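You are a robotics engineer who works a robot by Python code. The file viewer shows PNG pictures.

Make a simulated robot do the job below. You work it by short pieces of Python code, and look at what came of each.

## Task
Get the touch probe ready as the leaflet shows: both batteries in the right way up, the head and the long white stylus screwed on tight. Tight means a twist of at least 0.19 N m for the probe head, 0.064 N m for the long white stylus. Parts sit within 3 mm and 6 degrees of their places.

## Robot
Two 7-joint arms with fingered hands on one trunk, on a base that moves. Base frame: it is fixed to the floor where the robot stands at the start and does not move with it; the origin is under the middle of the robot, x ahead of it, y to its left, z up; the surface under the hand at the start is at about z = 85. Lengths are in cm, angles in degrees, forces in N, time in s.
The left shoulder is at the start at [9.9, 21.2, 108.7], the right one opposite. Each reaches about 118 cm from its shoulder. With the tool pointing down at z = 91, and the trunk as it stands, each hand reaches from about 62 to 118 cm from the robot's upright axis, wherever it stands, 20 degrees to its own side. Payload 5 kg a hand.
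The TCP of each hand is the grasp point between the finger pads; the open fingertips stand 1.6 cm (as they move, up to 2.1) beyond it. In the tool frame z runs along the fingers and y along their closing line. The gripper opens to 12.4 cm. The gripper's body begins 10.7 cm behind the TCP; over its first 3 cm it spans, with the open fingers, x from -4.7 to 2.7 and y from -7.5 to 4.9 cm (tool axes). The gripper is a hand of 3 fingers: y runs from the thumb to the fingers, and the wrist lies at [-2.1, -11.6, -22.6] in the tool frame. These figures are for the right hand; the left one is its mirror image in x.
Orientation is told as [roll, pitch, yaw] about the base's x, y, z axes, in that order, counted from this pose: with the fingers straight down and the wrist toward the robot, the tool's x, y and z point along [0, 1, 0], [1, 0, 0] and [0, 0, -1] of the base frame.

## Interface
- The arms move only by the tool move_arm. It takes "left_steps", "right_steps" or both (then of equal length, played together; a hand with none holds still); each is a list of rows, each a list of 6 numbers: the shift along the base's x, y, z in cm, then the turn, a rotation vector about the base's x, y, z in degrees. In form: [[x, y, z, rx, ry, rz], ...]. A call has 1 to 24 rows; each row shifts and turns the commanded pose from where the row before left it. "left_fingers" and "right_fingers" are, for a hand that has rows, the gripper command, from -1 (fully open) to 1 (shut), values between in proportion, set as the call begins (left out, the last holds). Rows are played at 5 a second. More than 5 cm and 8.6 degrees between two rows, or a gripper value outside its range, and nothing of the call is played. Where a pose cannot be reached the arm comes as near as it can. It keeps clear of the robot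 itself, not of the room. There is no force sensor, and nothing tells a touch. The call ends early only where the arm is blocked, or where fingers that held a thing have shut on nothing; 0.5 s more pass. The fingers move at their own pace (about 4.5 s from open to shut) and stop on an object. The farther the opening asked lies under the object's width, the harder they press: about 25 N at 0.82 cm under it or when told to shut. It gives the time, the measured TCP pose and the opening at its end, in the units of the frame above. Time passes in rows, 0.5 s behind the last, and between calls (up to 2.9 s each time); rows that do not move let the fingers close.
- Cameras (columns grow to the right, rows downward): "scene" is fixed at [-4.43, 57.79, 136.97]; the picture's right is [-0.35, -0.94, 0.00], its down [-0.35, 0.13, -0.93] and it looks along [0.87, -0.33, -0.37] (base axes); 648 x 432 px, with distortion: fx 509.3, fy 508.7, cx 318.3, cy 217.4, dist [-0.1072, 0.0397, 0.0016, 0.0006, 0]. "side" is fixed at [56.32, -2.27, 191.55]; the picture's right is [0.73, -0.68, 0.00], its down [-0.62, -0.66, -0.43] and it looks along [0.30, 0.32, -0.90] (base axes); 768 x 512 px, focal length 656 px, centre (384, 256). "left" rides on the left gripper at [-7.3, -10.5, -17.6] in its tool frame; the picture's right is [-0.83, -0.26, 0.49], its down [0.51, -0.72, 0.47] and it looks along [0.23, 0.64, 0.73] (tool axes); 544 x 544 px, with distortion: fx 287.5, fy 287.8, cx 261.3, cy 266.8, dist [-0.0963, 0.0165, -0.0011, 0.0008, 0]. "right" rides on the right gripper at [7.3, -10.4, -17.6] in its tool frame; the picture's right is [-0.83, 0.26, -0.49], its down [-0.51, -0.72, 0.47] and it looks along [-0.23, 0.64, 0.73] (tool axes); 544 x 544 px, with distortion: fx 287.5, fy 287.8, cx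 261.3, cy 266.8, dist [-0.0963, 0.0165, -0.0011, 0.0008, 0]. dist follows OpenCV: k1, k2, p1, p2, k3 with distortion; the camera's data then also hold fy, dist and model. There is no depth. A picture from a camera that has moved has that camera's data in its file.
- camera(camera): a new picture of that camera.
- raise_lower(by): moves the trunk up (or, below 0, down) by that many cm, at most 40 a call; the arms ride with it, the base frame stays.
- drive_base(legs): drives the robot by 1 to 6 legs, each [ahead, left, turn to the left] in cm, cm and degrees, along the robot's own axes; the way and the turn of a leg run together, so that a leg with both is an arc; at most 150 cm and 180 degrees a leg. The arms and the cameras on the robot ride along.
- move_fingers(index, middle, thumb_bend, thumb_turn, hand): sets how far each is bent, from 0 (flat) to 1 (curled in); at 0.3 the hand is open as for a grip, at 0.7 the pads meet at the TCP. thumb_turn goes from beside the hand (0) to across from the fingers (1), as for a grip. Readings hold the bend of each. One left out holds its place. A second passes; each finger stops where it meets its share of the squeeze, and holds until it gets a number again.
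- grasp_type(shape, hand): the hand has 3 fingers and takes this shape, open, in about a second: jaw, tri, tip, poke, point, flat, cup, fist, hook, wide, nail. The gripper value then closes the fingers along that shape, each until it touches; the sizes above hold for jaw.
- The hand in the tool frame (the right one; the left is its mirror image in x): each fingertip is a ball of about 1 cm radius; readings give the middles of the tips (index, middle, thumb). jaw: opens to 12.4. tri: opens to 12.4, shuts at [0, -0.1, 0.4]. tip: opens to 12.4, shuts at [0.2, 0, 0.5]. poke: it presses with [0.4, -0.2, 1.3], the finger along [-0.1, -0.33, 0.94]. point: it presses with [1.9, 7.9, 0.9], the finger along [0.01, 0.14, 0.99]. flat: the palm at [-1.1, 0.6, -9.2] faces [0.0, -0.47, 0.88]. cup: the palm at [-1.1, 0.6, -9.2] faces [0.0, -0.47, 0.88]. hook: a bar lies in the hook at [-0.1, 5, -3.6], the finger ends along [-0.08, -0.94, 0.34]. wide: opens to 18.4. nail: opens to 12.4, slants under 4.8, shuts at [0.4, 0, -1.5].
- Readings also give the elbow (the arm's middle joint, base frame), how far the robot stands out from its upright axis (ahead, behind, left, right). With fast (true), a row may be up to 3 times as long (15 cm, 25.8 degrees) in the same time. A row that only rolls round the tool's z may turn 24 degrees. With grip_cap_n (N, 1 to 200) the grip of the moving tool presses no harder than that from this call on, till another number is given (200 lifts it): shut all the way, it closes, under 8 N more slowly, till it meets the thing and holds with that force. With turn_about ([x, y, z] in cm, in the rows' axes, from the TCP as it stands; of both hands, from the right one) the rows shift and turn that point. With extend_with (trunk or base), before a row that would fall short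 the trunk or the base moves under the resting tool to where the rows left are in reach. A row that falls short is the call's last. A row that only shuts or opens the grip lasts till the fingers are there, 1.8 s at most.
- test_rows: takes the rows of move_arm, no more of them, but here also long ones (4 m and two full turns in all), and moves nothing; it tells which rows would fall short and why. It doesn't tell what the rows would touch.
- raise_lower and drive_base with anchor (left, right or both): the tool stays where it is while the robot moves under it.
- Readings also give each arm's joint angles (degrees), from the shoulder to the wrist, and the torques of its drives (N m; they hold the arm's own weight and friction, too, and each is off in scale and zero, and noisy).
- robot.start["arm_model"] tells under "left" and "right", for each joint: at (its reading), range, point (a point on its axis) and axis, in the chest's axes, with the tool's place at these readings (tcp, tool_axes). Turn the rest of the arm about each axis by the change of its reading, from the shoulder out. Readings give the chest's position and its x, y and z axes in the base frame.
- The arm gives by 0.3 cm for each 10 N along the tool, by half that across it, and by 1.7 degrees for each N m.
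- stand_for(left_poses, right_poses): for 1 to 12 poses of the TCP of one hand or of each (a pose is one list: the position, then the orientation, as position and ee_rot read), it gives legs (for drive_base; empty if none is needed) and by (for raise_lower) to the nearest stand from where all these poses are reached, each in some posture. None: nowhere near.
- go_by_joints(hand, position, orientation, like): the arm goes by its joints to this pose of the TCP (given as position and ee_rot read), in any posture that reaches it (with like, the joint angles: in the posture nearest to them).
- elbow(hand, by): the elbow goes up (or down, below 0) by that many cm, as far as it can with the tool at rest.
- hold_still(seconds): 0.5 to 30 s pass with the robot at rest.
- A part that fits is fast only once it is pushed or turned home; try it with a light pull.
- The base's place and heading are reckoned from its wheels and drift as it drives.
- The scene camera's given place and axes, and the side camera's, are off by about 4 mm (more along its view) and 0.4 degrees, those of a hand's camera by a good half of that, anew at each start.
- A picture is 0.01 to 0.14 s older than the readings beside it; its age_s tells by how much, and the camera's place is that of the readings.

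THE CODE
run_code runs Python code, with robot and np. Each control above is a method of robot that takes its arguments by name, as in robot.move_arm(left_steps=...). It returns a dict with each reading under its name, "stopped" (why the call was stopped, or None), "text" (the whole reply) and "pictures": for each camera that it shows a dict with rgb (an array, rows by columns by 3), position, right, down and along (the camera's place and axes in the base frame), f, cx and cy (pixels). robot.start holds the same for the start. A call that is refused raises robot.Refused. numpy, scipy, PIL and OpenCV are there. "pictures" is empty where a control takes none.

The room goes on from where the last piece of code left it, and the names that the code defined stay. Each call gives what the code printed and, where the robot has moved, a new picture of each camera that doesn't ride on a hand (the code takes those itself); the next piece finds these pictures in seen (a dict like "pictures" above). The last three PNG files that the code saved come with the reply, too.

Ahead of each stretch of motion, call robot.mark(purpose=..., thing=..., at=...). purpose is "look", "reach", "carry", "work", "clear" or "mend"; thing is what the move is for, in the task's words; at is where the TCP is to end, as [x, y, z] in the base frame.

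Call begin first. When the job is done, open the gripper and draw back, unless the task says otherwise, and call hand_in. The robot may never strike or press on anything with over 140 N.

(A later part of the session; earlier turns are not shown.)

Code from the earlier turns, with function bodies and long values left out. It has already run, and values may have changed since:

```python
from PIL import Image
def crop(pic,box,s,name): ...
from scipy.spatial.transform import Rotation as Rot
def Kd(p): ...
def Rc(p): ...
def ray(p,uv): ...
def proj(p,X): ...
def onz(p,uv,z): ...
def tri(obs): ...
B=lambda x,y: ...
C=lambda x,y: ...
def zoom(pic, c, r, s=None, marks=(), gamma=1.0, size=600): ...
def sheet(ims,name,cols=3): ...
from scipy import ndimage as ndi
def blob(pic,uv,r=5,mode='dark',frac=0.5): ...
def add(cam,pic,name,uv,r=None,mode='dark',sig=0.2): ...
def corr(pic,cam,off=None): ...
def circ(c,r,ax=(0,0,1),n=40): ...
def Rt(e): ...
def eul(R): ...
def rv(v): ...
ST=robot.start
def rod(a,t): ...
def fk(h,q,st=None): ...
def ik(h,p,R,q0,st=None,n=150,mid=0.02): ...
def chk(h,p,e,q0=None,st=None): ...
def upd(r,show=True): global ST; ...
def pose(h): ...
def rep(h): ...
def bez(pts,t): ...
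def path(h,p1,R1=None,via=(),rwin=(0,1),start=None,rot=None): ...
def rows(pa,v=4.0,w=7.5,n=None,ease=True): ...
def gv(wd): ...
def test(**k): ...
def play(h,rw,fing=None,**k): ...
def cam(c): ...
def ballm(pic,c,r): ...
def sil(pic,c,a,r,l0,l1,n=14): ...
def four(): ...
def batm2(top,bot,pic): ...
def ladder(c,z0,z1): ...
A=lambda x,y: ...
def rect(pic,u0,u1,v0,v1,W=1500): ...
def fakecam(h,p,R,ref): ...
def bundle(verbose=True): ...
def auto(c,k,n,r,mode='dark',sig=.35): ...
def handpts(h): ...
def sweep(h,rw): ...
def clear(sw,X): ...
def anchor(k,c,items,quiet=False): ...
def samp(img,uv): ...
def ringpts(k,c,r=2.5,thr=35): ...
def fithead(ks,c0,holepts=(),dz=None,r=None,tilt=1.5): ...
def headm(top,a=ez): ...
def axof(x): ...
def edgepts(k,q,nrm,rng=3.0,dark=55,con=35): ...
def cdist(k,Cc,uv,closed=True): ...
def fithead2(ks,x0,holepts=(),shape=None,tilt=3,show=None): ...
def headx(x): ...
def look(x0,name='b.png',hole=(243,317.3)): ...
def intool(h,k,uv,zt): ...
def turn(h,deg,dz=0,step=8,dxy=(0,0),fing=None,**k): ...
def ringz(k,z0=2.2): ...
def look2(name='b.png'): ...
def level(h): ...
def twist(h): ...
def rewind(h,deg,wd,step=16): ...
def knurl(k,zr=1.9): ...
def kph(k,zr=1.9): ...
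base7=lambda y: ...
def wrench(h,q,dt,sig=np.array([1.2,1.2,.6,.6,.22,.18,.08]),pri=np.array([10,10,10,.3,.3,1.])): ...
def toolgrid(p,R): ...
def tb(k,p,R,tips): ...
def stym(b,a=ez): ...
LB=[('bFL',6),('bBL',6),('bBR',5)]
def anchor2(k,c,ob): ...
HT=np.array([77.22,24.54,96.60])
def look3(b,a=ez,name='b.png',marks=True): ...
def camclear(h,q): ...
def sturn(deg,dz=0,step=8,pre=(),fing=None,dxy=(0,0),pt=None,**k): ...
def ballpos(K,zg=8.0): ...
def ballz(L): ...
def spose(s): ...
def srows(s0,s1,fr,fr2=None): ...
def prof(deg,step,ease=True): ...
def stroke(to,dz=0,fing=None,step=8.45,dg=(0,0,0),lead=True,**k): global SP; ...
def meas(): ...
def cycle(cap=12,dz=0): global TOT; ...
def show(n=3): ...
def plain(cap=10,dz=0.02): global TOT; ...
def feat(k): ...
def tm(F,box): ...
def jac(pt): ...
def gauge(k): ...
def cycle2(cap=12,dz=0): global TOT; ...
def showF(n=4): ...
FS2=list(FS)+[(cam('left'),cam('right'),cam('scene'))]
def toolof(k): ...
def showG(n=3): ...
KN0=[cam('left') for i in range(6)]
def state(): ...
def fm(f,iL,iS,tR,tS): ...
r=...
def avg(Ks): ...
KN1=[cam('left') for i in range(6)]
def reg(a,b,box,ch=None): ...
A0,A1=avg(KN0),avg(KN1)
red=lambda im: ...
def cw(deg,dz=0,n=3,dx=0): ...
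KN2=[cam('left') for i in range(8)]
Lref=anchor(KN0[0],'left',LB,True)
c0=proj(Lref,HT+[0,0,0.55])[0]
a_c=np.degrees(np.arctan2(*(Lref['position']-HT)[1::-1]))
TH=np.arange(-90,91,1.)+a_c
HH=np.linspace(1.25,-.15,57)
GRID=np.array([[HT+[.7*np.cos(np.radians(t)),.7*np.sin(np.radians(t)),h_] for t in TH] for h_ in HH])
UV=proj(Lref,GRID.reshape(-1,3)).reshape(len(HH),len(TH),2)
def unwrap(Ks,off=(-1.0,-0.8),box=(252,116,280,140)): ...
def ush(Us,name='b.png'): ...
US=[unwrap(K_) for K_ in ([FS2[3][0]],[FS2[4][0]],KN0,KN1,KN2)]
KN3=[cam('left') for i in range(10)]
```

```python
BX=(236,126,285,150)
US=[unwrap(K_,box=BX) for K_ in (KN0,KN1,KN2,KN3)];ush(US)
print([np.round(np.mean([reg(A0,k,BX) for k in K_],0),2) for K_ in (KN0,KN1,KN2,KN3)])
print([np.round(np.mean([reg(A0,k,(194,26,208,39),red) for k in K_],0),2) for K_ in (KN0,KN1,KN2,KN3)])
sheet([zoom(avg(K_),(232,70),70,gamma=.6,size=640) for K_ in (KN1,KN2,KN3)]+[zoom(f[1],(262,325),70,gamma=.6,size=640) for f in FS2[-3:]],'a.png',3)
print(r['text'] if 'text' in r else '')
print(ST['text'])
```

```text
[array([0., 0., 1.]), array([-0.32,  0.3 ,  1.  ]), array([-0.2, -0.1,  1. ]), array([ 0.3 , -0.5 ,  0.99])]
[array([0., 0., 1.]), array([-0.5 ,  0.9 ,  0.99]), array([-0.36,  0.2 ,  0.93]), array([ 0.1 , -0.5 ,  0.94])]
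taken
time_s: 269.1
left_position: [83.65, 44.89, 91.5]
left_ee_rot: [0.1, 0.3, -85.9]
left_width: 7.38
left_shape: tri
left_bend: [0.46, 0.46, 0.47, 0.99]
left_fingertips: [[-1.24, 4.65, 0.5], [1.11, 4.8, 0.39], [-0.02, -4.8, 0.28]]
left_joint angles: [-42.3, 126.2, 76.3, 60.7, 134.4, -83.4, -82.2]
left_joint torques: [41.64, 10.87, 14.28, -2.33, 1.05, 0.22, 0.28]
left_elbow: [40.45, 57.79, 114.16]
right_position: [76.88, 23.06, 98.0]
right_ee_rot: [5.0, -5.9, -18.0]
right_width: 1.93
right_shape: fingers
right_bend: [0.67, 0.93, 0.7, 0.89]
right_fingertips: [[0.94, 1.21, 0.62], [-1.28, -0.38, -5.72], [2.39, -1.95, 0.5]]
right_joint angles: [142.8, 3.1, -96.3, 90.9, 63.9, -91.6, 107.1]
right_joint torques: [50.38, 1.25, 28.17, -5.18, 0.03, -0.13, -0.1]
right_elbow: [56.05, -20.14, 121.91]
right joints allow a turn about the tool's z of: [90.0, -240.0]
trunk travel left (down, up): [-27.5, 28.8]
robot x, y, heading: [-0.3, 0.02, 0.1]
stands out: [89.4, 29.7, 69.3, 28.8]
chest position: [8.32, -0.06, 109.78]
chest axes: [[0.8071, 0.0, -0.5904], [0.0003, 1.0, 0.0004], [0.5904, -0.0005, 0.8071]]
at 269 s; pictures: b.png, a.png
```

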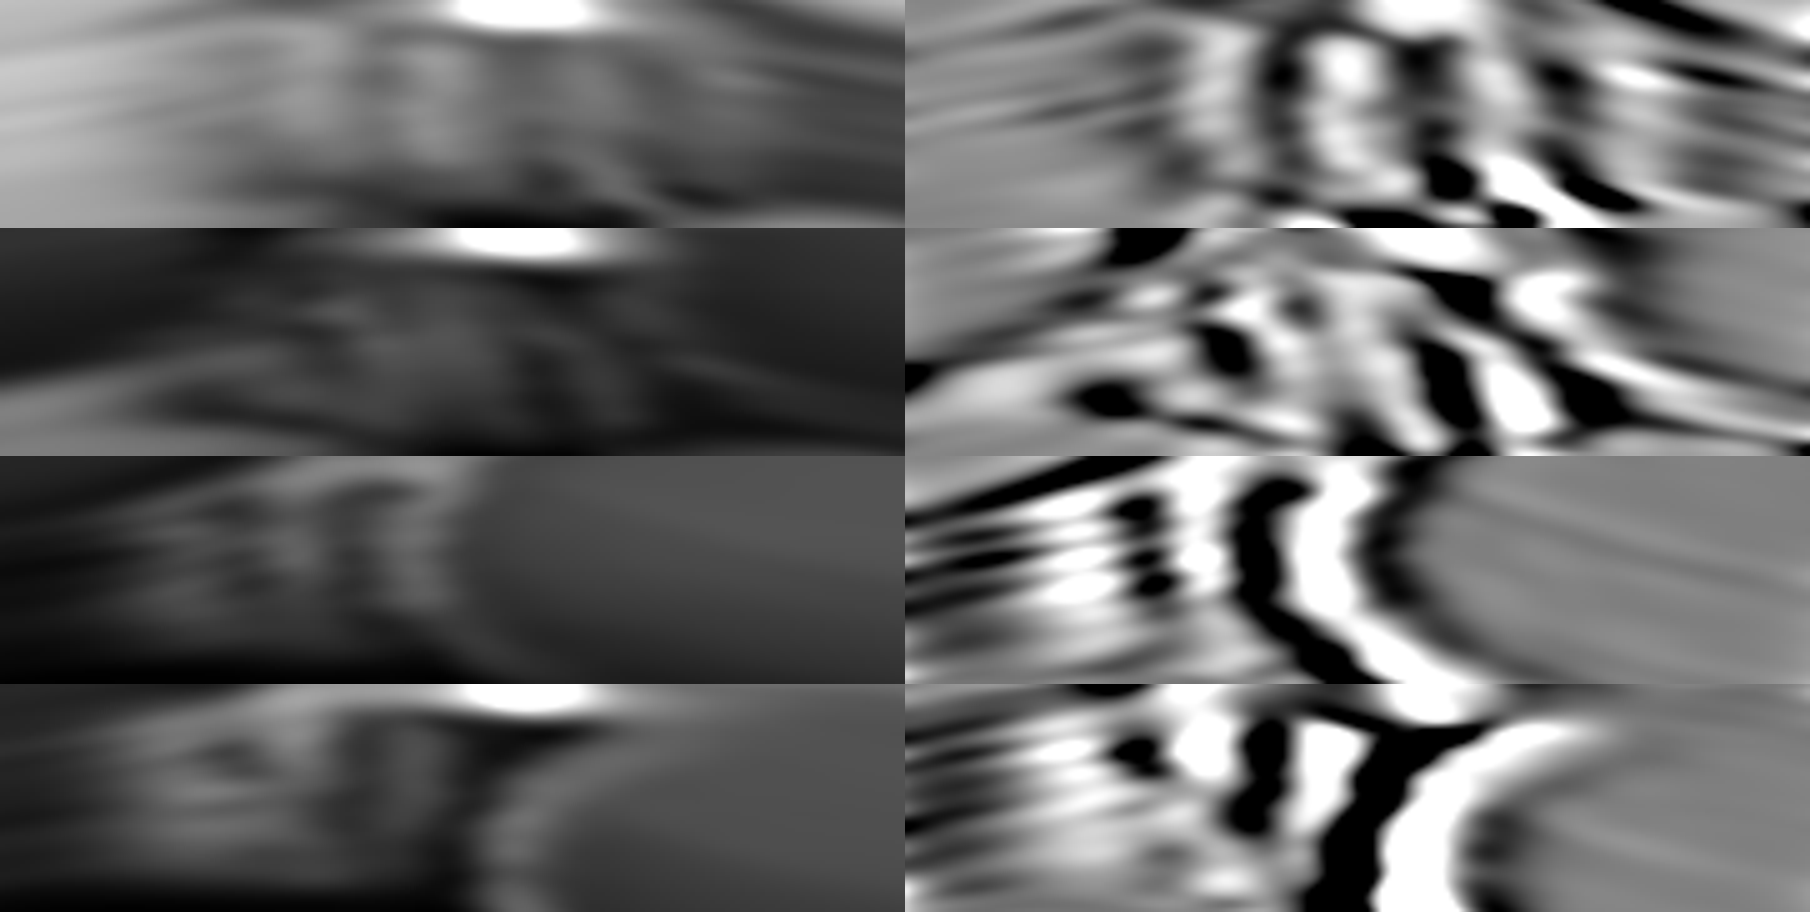

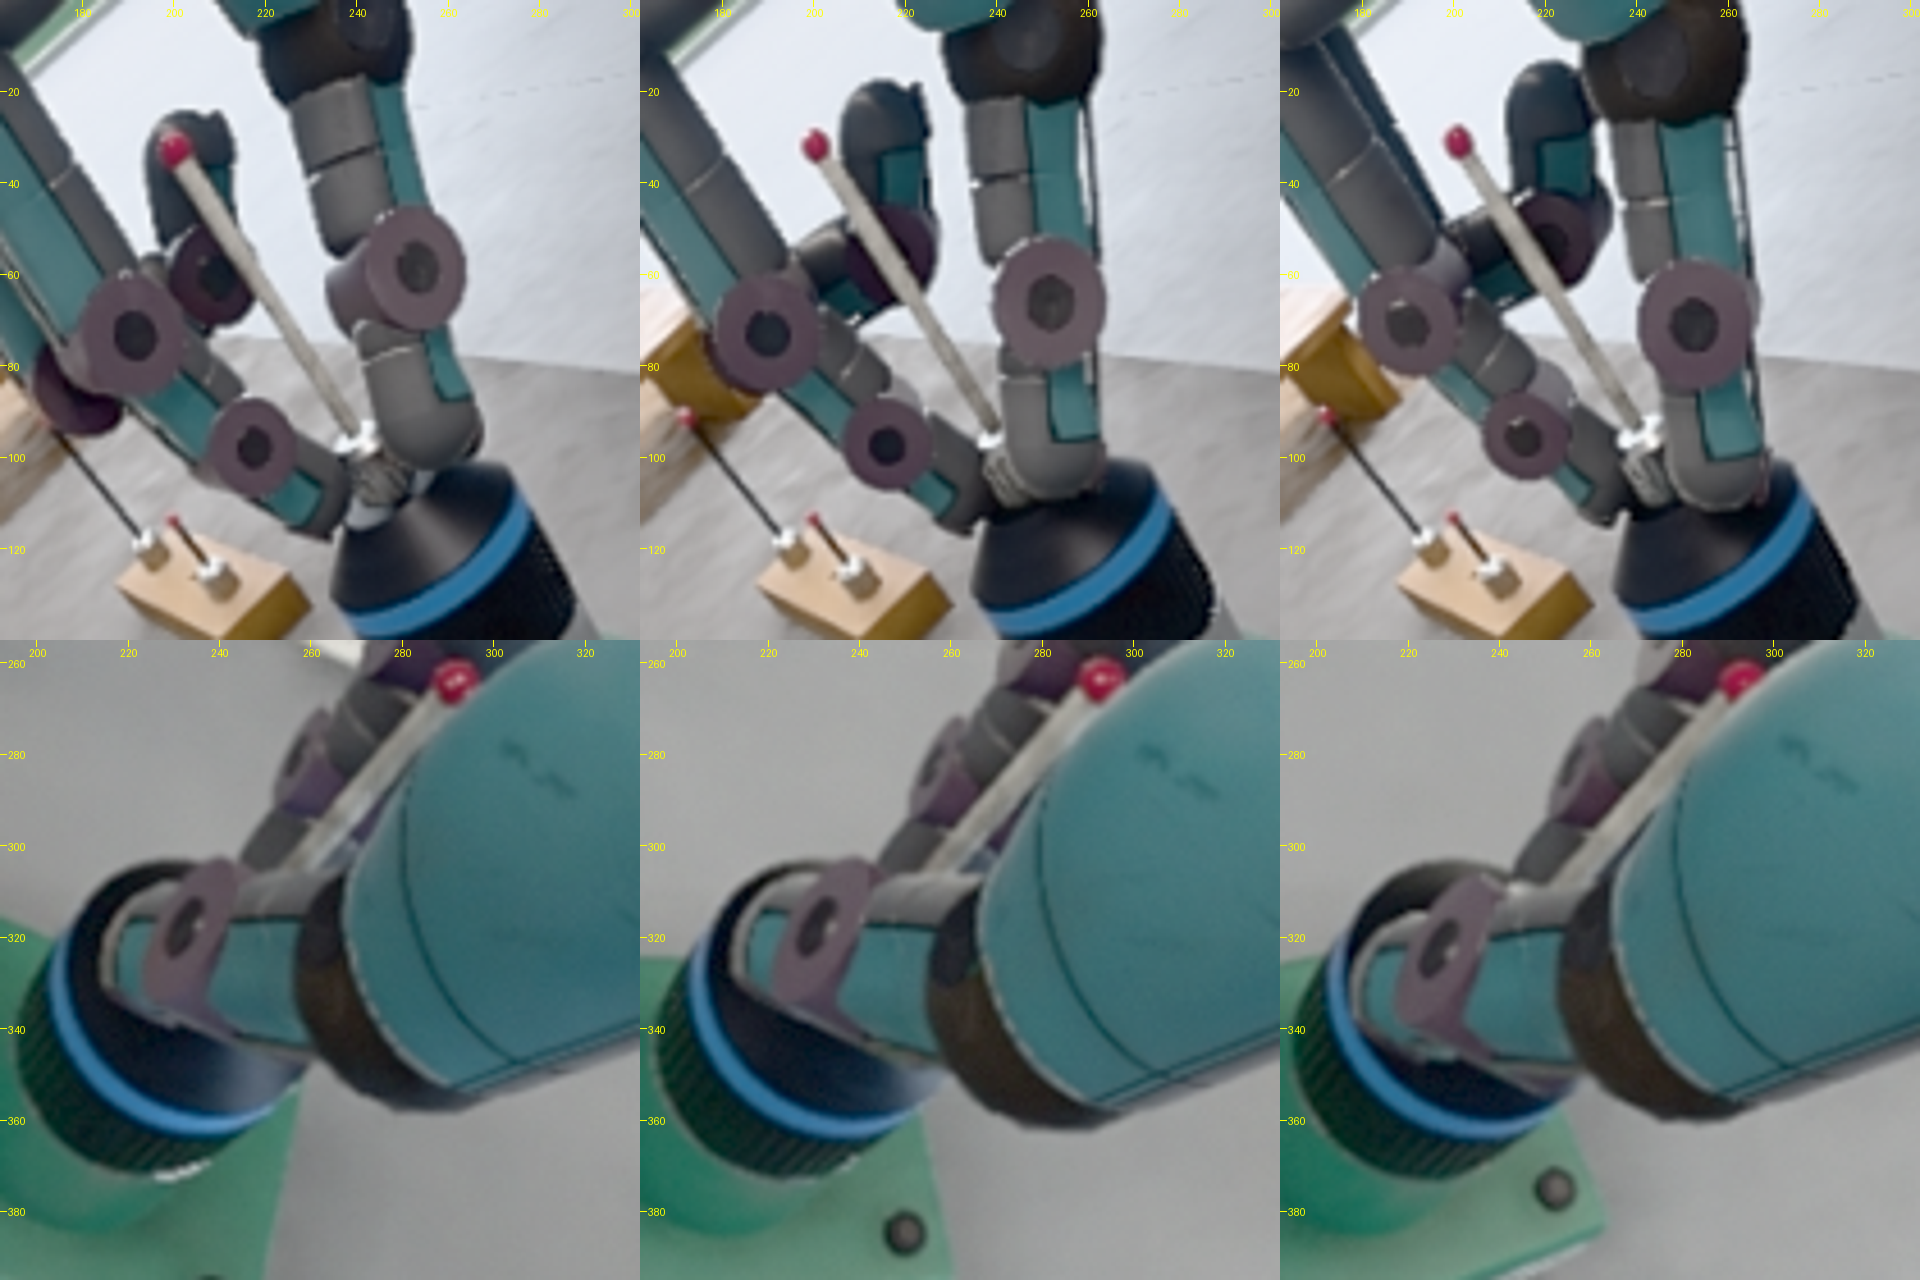

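```python
robot.mark(purpose='mend',thing='long white stylus',at=[76.9,23.1,98.0])
r=upd(robot.move_fingers(hand='right',index=0.63,thumb_bend=0.66,thumb_turn=0.89));rep('right');state();showG(3)
KN4=[cam('left') for i in range(8)];US.append(unwrap(KN4,box=BX));ush(US)
```

```text
270.9 right [76.87, 23.15, 97.94] [5.0, -5.9, -18.0] w 2.58 tips [[0.86, 1.97, 0.52], [-1.28, -0.38, -5.72], [1.71, -2.02, 0.44]] bend [0.63, 0.93, 0.66, 0.94]
   q [142.8, 3.1, -96.3, 91.0, 63.9, -91.6, 107.1] tq [50.88, 3.55, 27.25, -7.0, -0.74, -0.25, 0.07] el [56.05, -20.14, 121.91] chest [8.27, -0.01, 109.79] [-0.3, 0.03, 0.1]
collar in tool [ 1.4  -0.13  0.45] index rel [-0.54  2.1   0.07] thumb rel [ 0.31 -1.89 -0.01] lead offset 0.85 dist 4.08
tips world [array([ 1.84, -1.15,  1.1 ]), array([-1.69,  0.88,  0.84])]
at 271 s; pictures: scene, side, a.png, b.png
```

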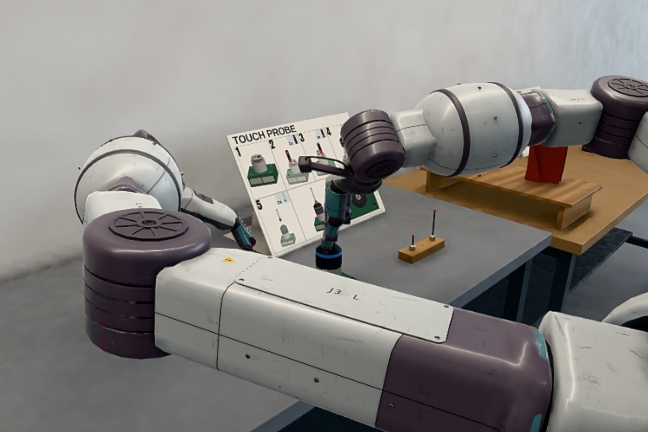

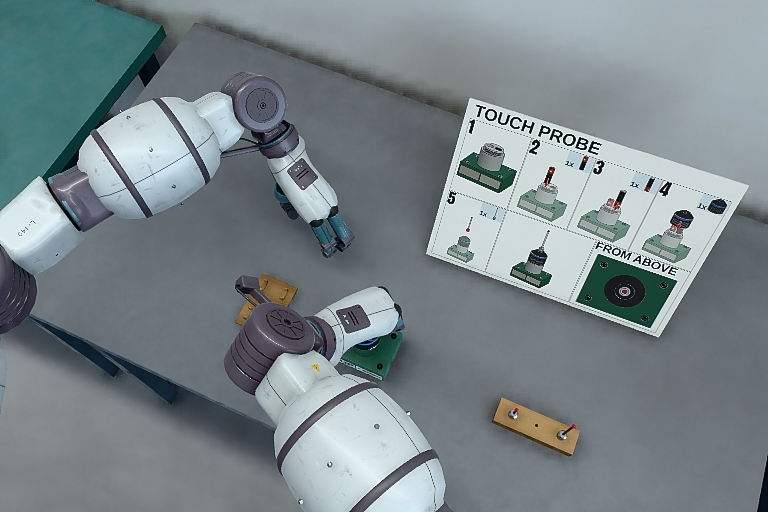

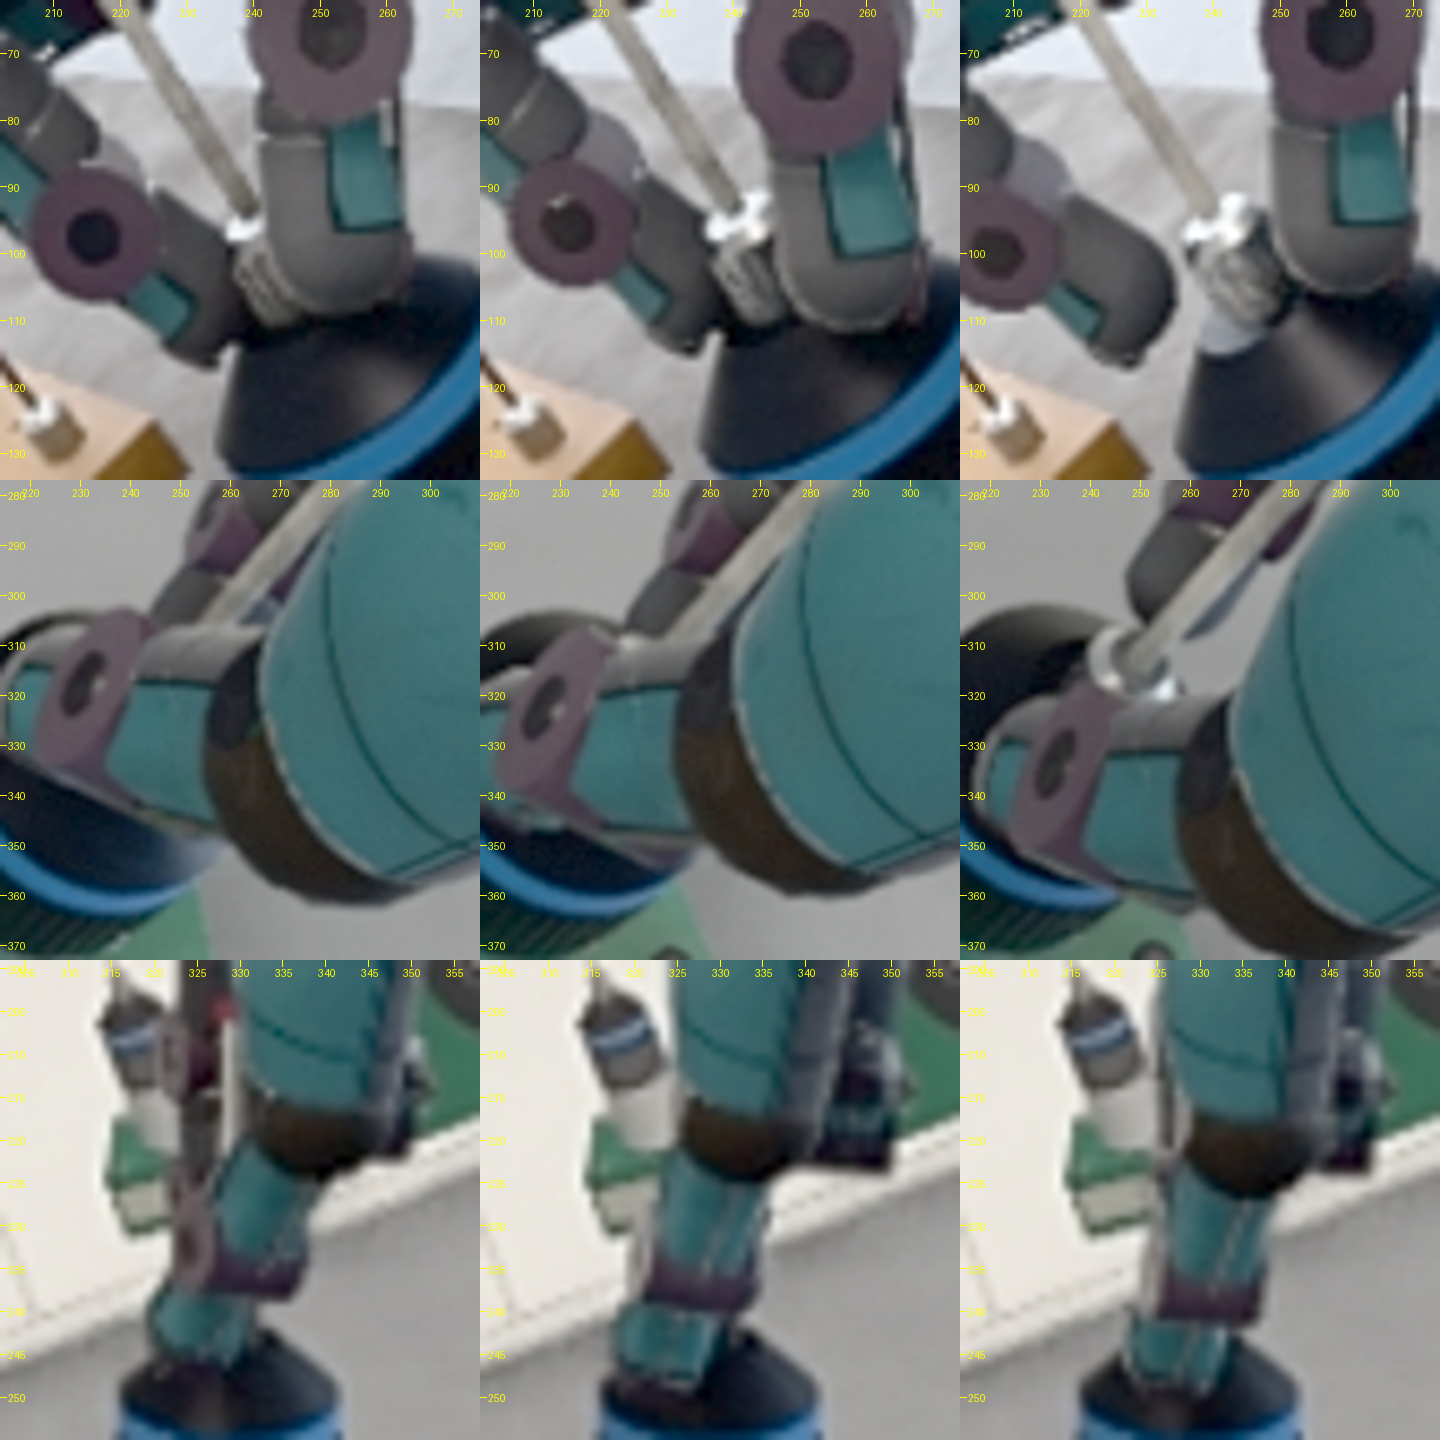

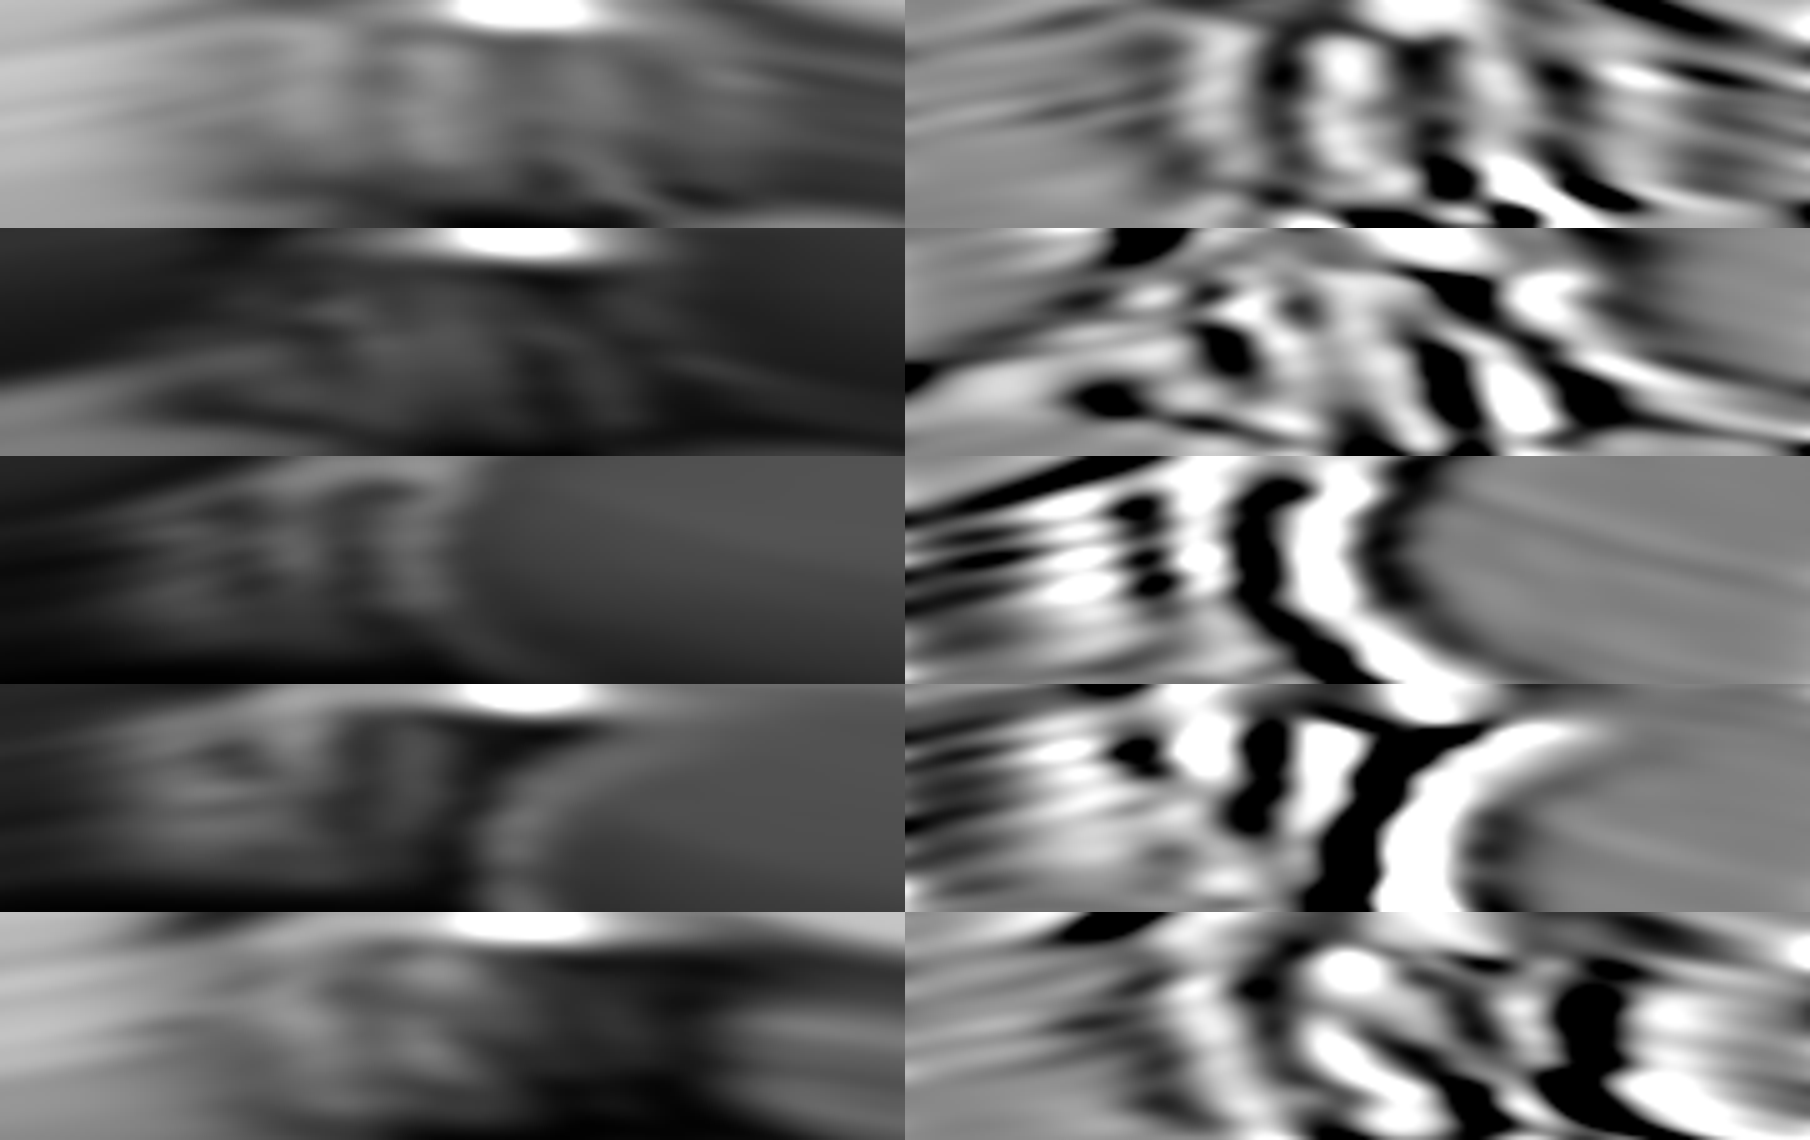

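```python
p_,R_=pose('right');ta=(HT+[0,0,1.0]-p_)
w_=Rot.from_matrix(Rt([5.0,-2.7,-18.0])@R_.T).as_rotvec(degrees=True)
play('right',[[0,0,0.05,*w_.round(3).tolist()]],turn_about=ta.round(2).tolist(),grip_cap_n=26);state()
robot.mark(purpose='work',thing='long white stylus',at=[76.9,23.1,98.0])
r=upd(robot.move_fingers(hand='right',index=0.72,thumb_bend=0.75,thumb_turn=0.877));rep('right');state();showG(2)
KN5=[cam('left') for i in range(8)];US.append(unwrap(KN5,box=BX));ush([US[0]]+US[-3:])
```

```text
271.5 right [76.87, 23.19, 98.0] [5.4, -3.1, -18.0] w 2.61 tips [[0.86, 1.97, 0.52], [-1.28, -0.38, -5.72], [1.71, -2.02, 0.44]] bend [0.63, 0.93, 0.66, 0.94]
   q [142.8, 3.5, -95.6, 89.7, 66.7, -90.7, 105.7] tq [51.25, 3.24, 27.33, -6.57, -0.75, -0.19, 0.14] el [55.81, -20.39, 122.07] chest [8.26, 0.12, 109.73] [-0.3, 0.03, 0.1]
collar in tool [ 1.35 -0.11  0.52] index rel [-0.49  2.08 -0.  ] thumb rel [ 0.36 -1.91 -0.08] lead offset 0.85 dist 4.08
tips world [array([ 1.82, -1.1 ,  1.07]), array([-1.72,  0.93,  1.01])]
272.6 right [76.58, 23.28, 98.09] [5.2, -2.9, -17.7] w 1.32 tips [[0.89, 1.64, 0.56], [-1.28, -0.38, -5.72], [2.03, -1.07, 0.3]] bend [0.65, 0.93, 0.71, 0.94]
   q [142.8, 3.4, -95.6, 89.9, 66.8, -90.7, 105.6] tq [53.33, 5.84, 26.73, -9.48, -1.99, -0.17, 0.58] el [55.85, -20.6, 121.85] chest [8.24, -0.08, 109.65] [-0.3, 0.03, 0.1]
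collar in tool [1.34 0.2  0.63] index rel [-0.45  1.44 -0.07] thumb rel [ 0.69 -1.27 -0.33] lead offset 1.14 dist 2.95
tips world [array([ 1.23, -0.87,  1.1 ]), array([-1.03,  1.01,  1.32])]
at 273 s; pictures: scene, side, a.png, b.png
```

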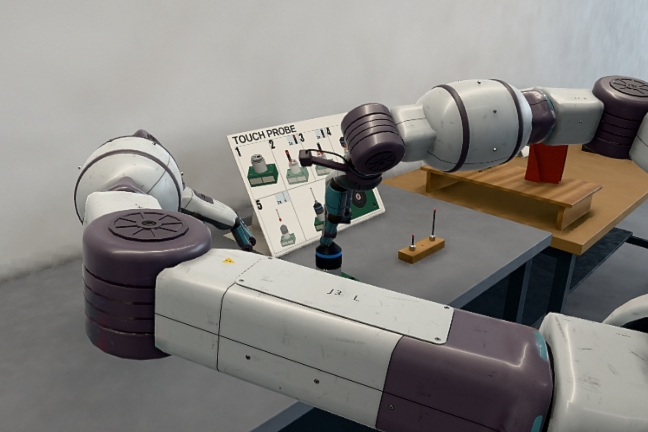

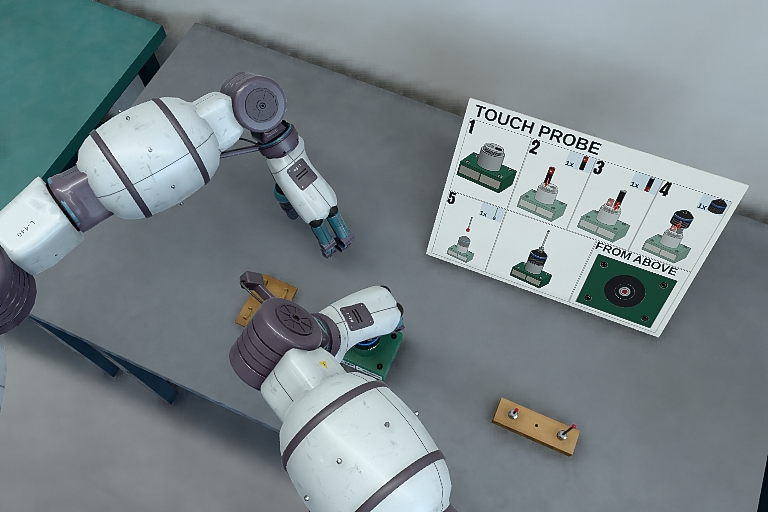

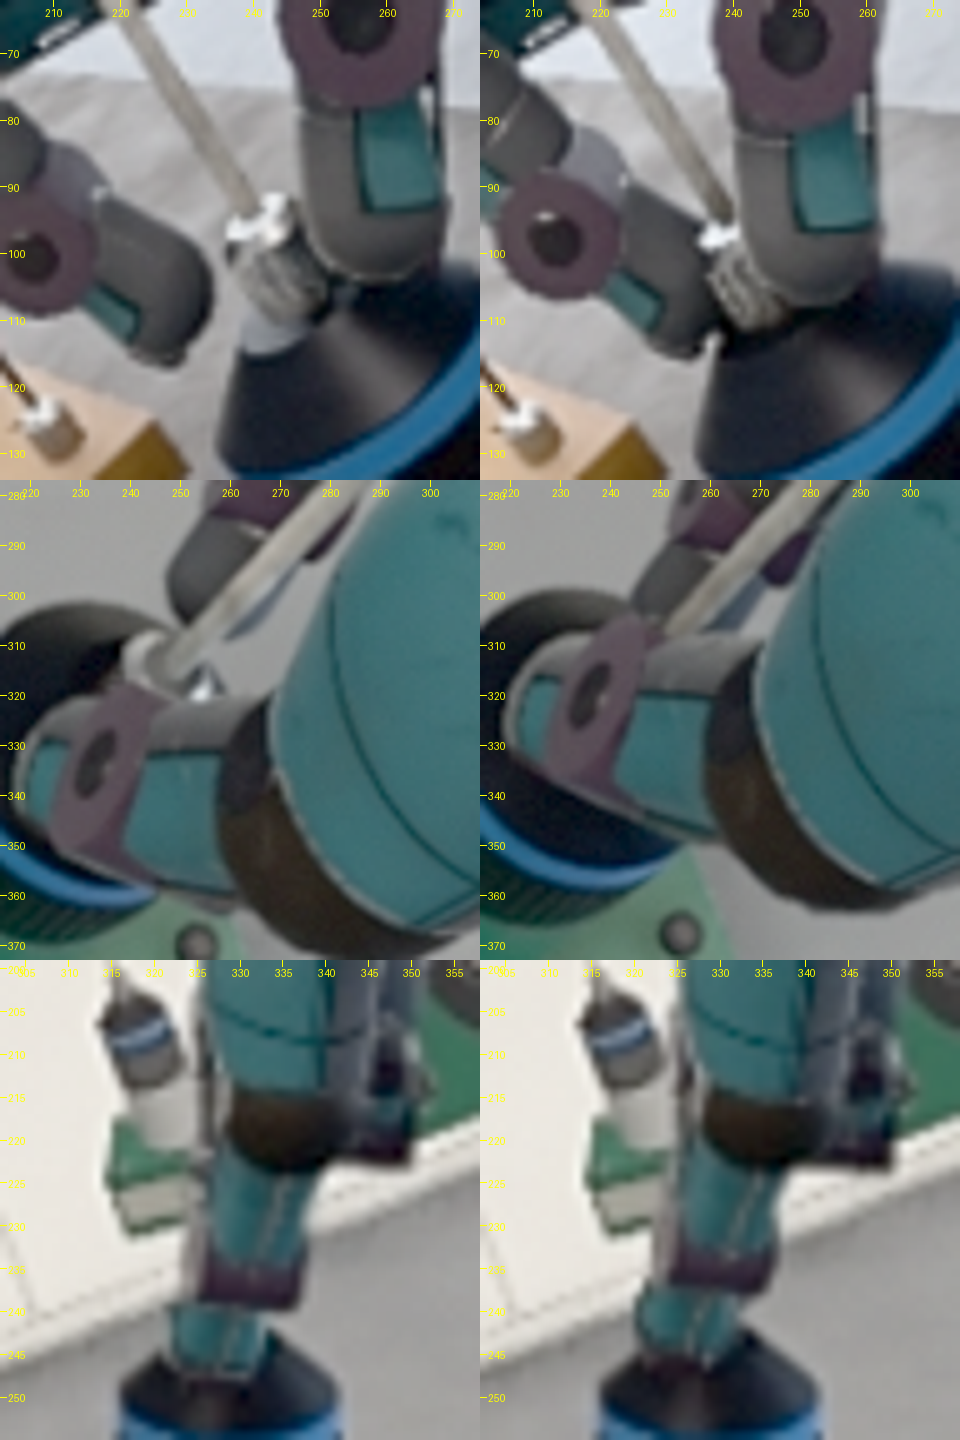

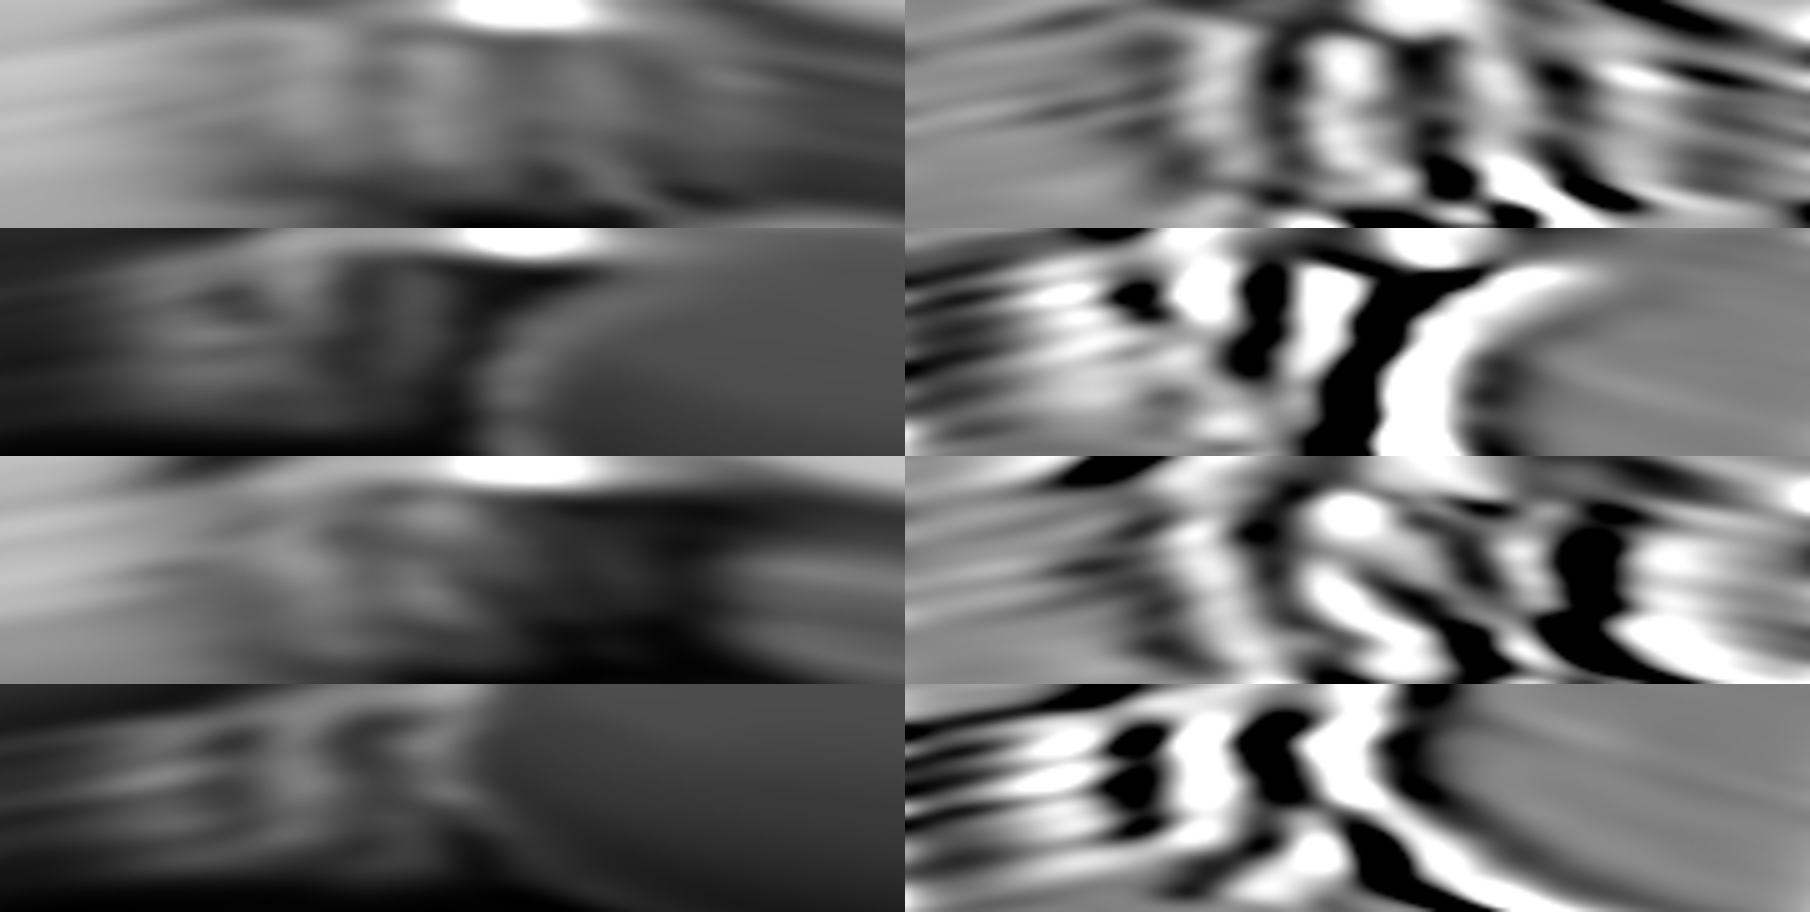

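```python
ta=HT+[0,0,1.0]-np.array([76.73,23.23,98.03])
play('right',[[0,0,-.027,0,0,-20/3]]*3,turn_about=ta.round(2).tolist());state();showG(3)
KN6=[cam('left') for i in range(8)];US.append(unwrap(KN6,box=BX));ush([US[0]]+US[-3:])
```

```text
273.6 right [76.53, 23.53, 98.08] [5.5, -2.7, -38.0] w 0.33 tips [[0.91, 1.3, 0.49], [-1.28, -0.38, -5.72], [2.39, 0.57, -0.41]] bend [0.67, 0.93, 0.78, 0.92]
   q [142.5, -2.4, -95.7, 82.9, 70.3, -102.5, 120.7] tq [51.05, 4.96, 23.91, -6.33, 0.07, -2.28, -0.25] el [55.65, -15.57, 121.85] chest [8.29, 0.1, 109.89] [-0.28, 0.03, 0.1]
collar in tool [ 1.17 -0.1   0.59] index rel [-0.26  1.4  -0.1 ] thumb rel [ 1.22  0.67 -1.  ] lead offset 1.48 dist 1.88
tips world [array([ 0.93, -1.07,  1.14]), array([1.18, 0.5 , 2.14])]
at 274 s; pictures: scene, side, a.png, b.png
```

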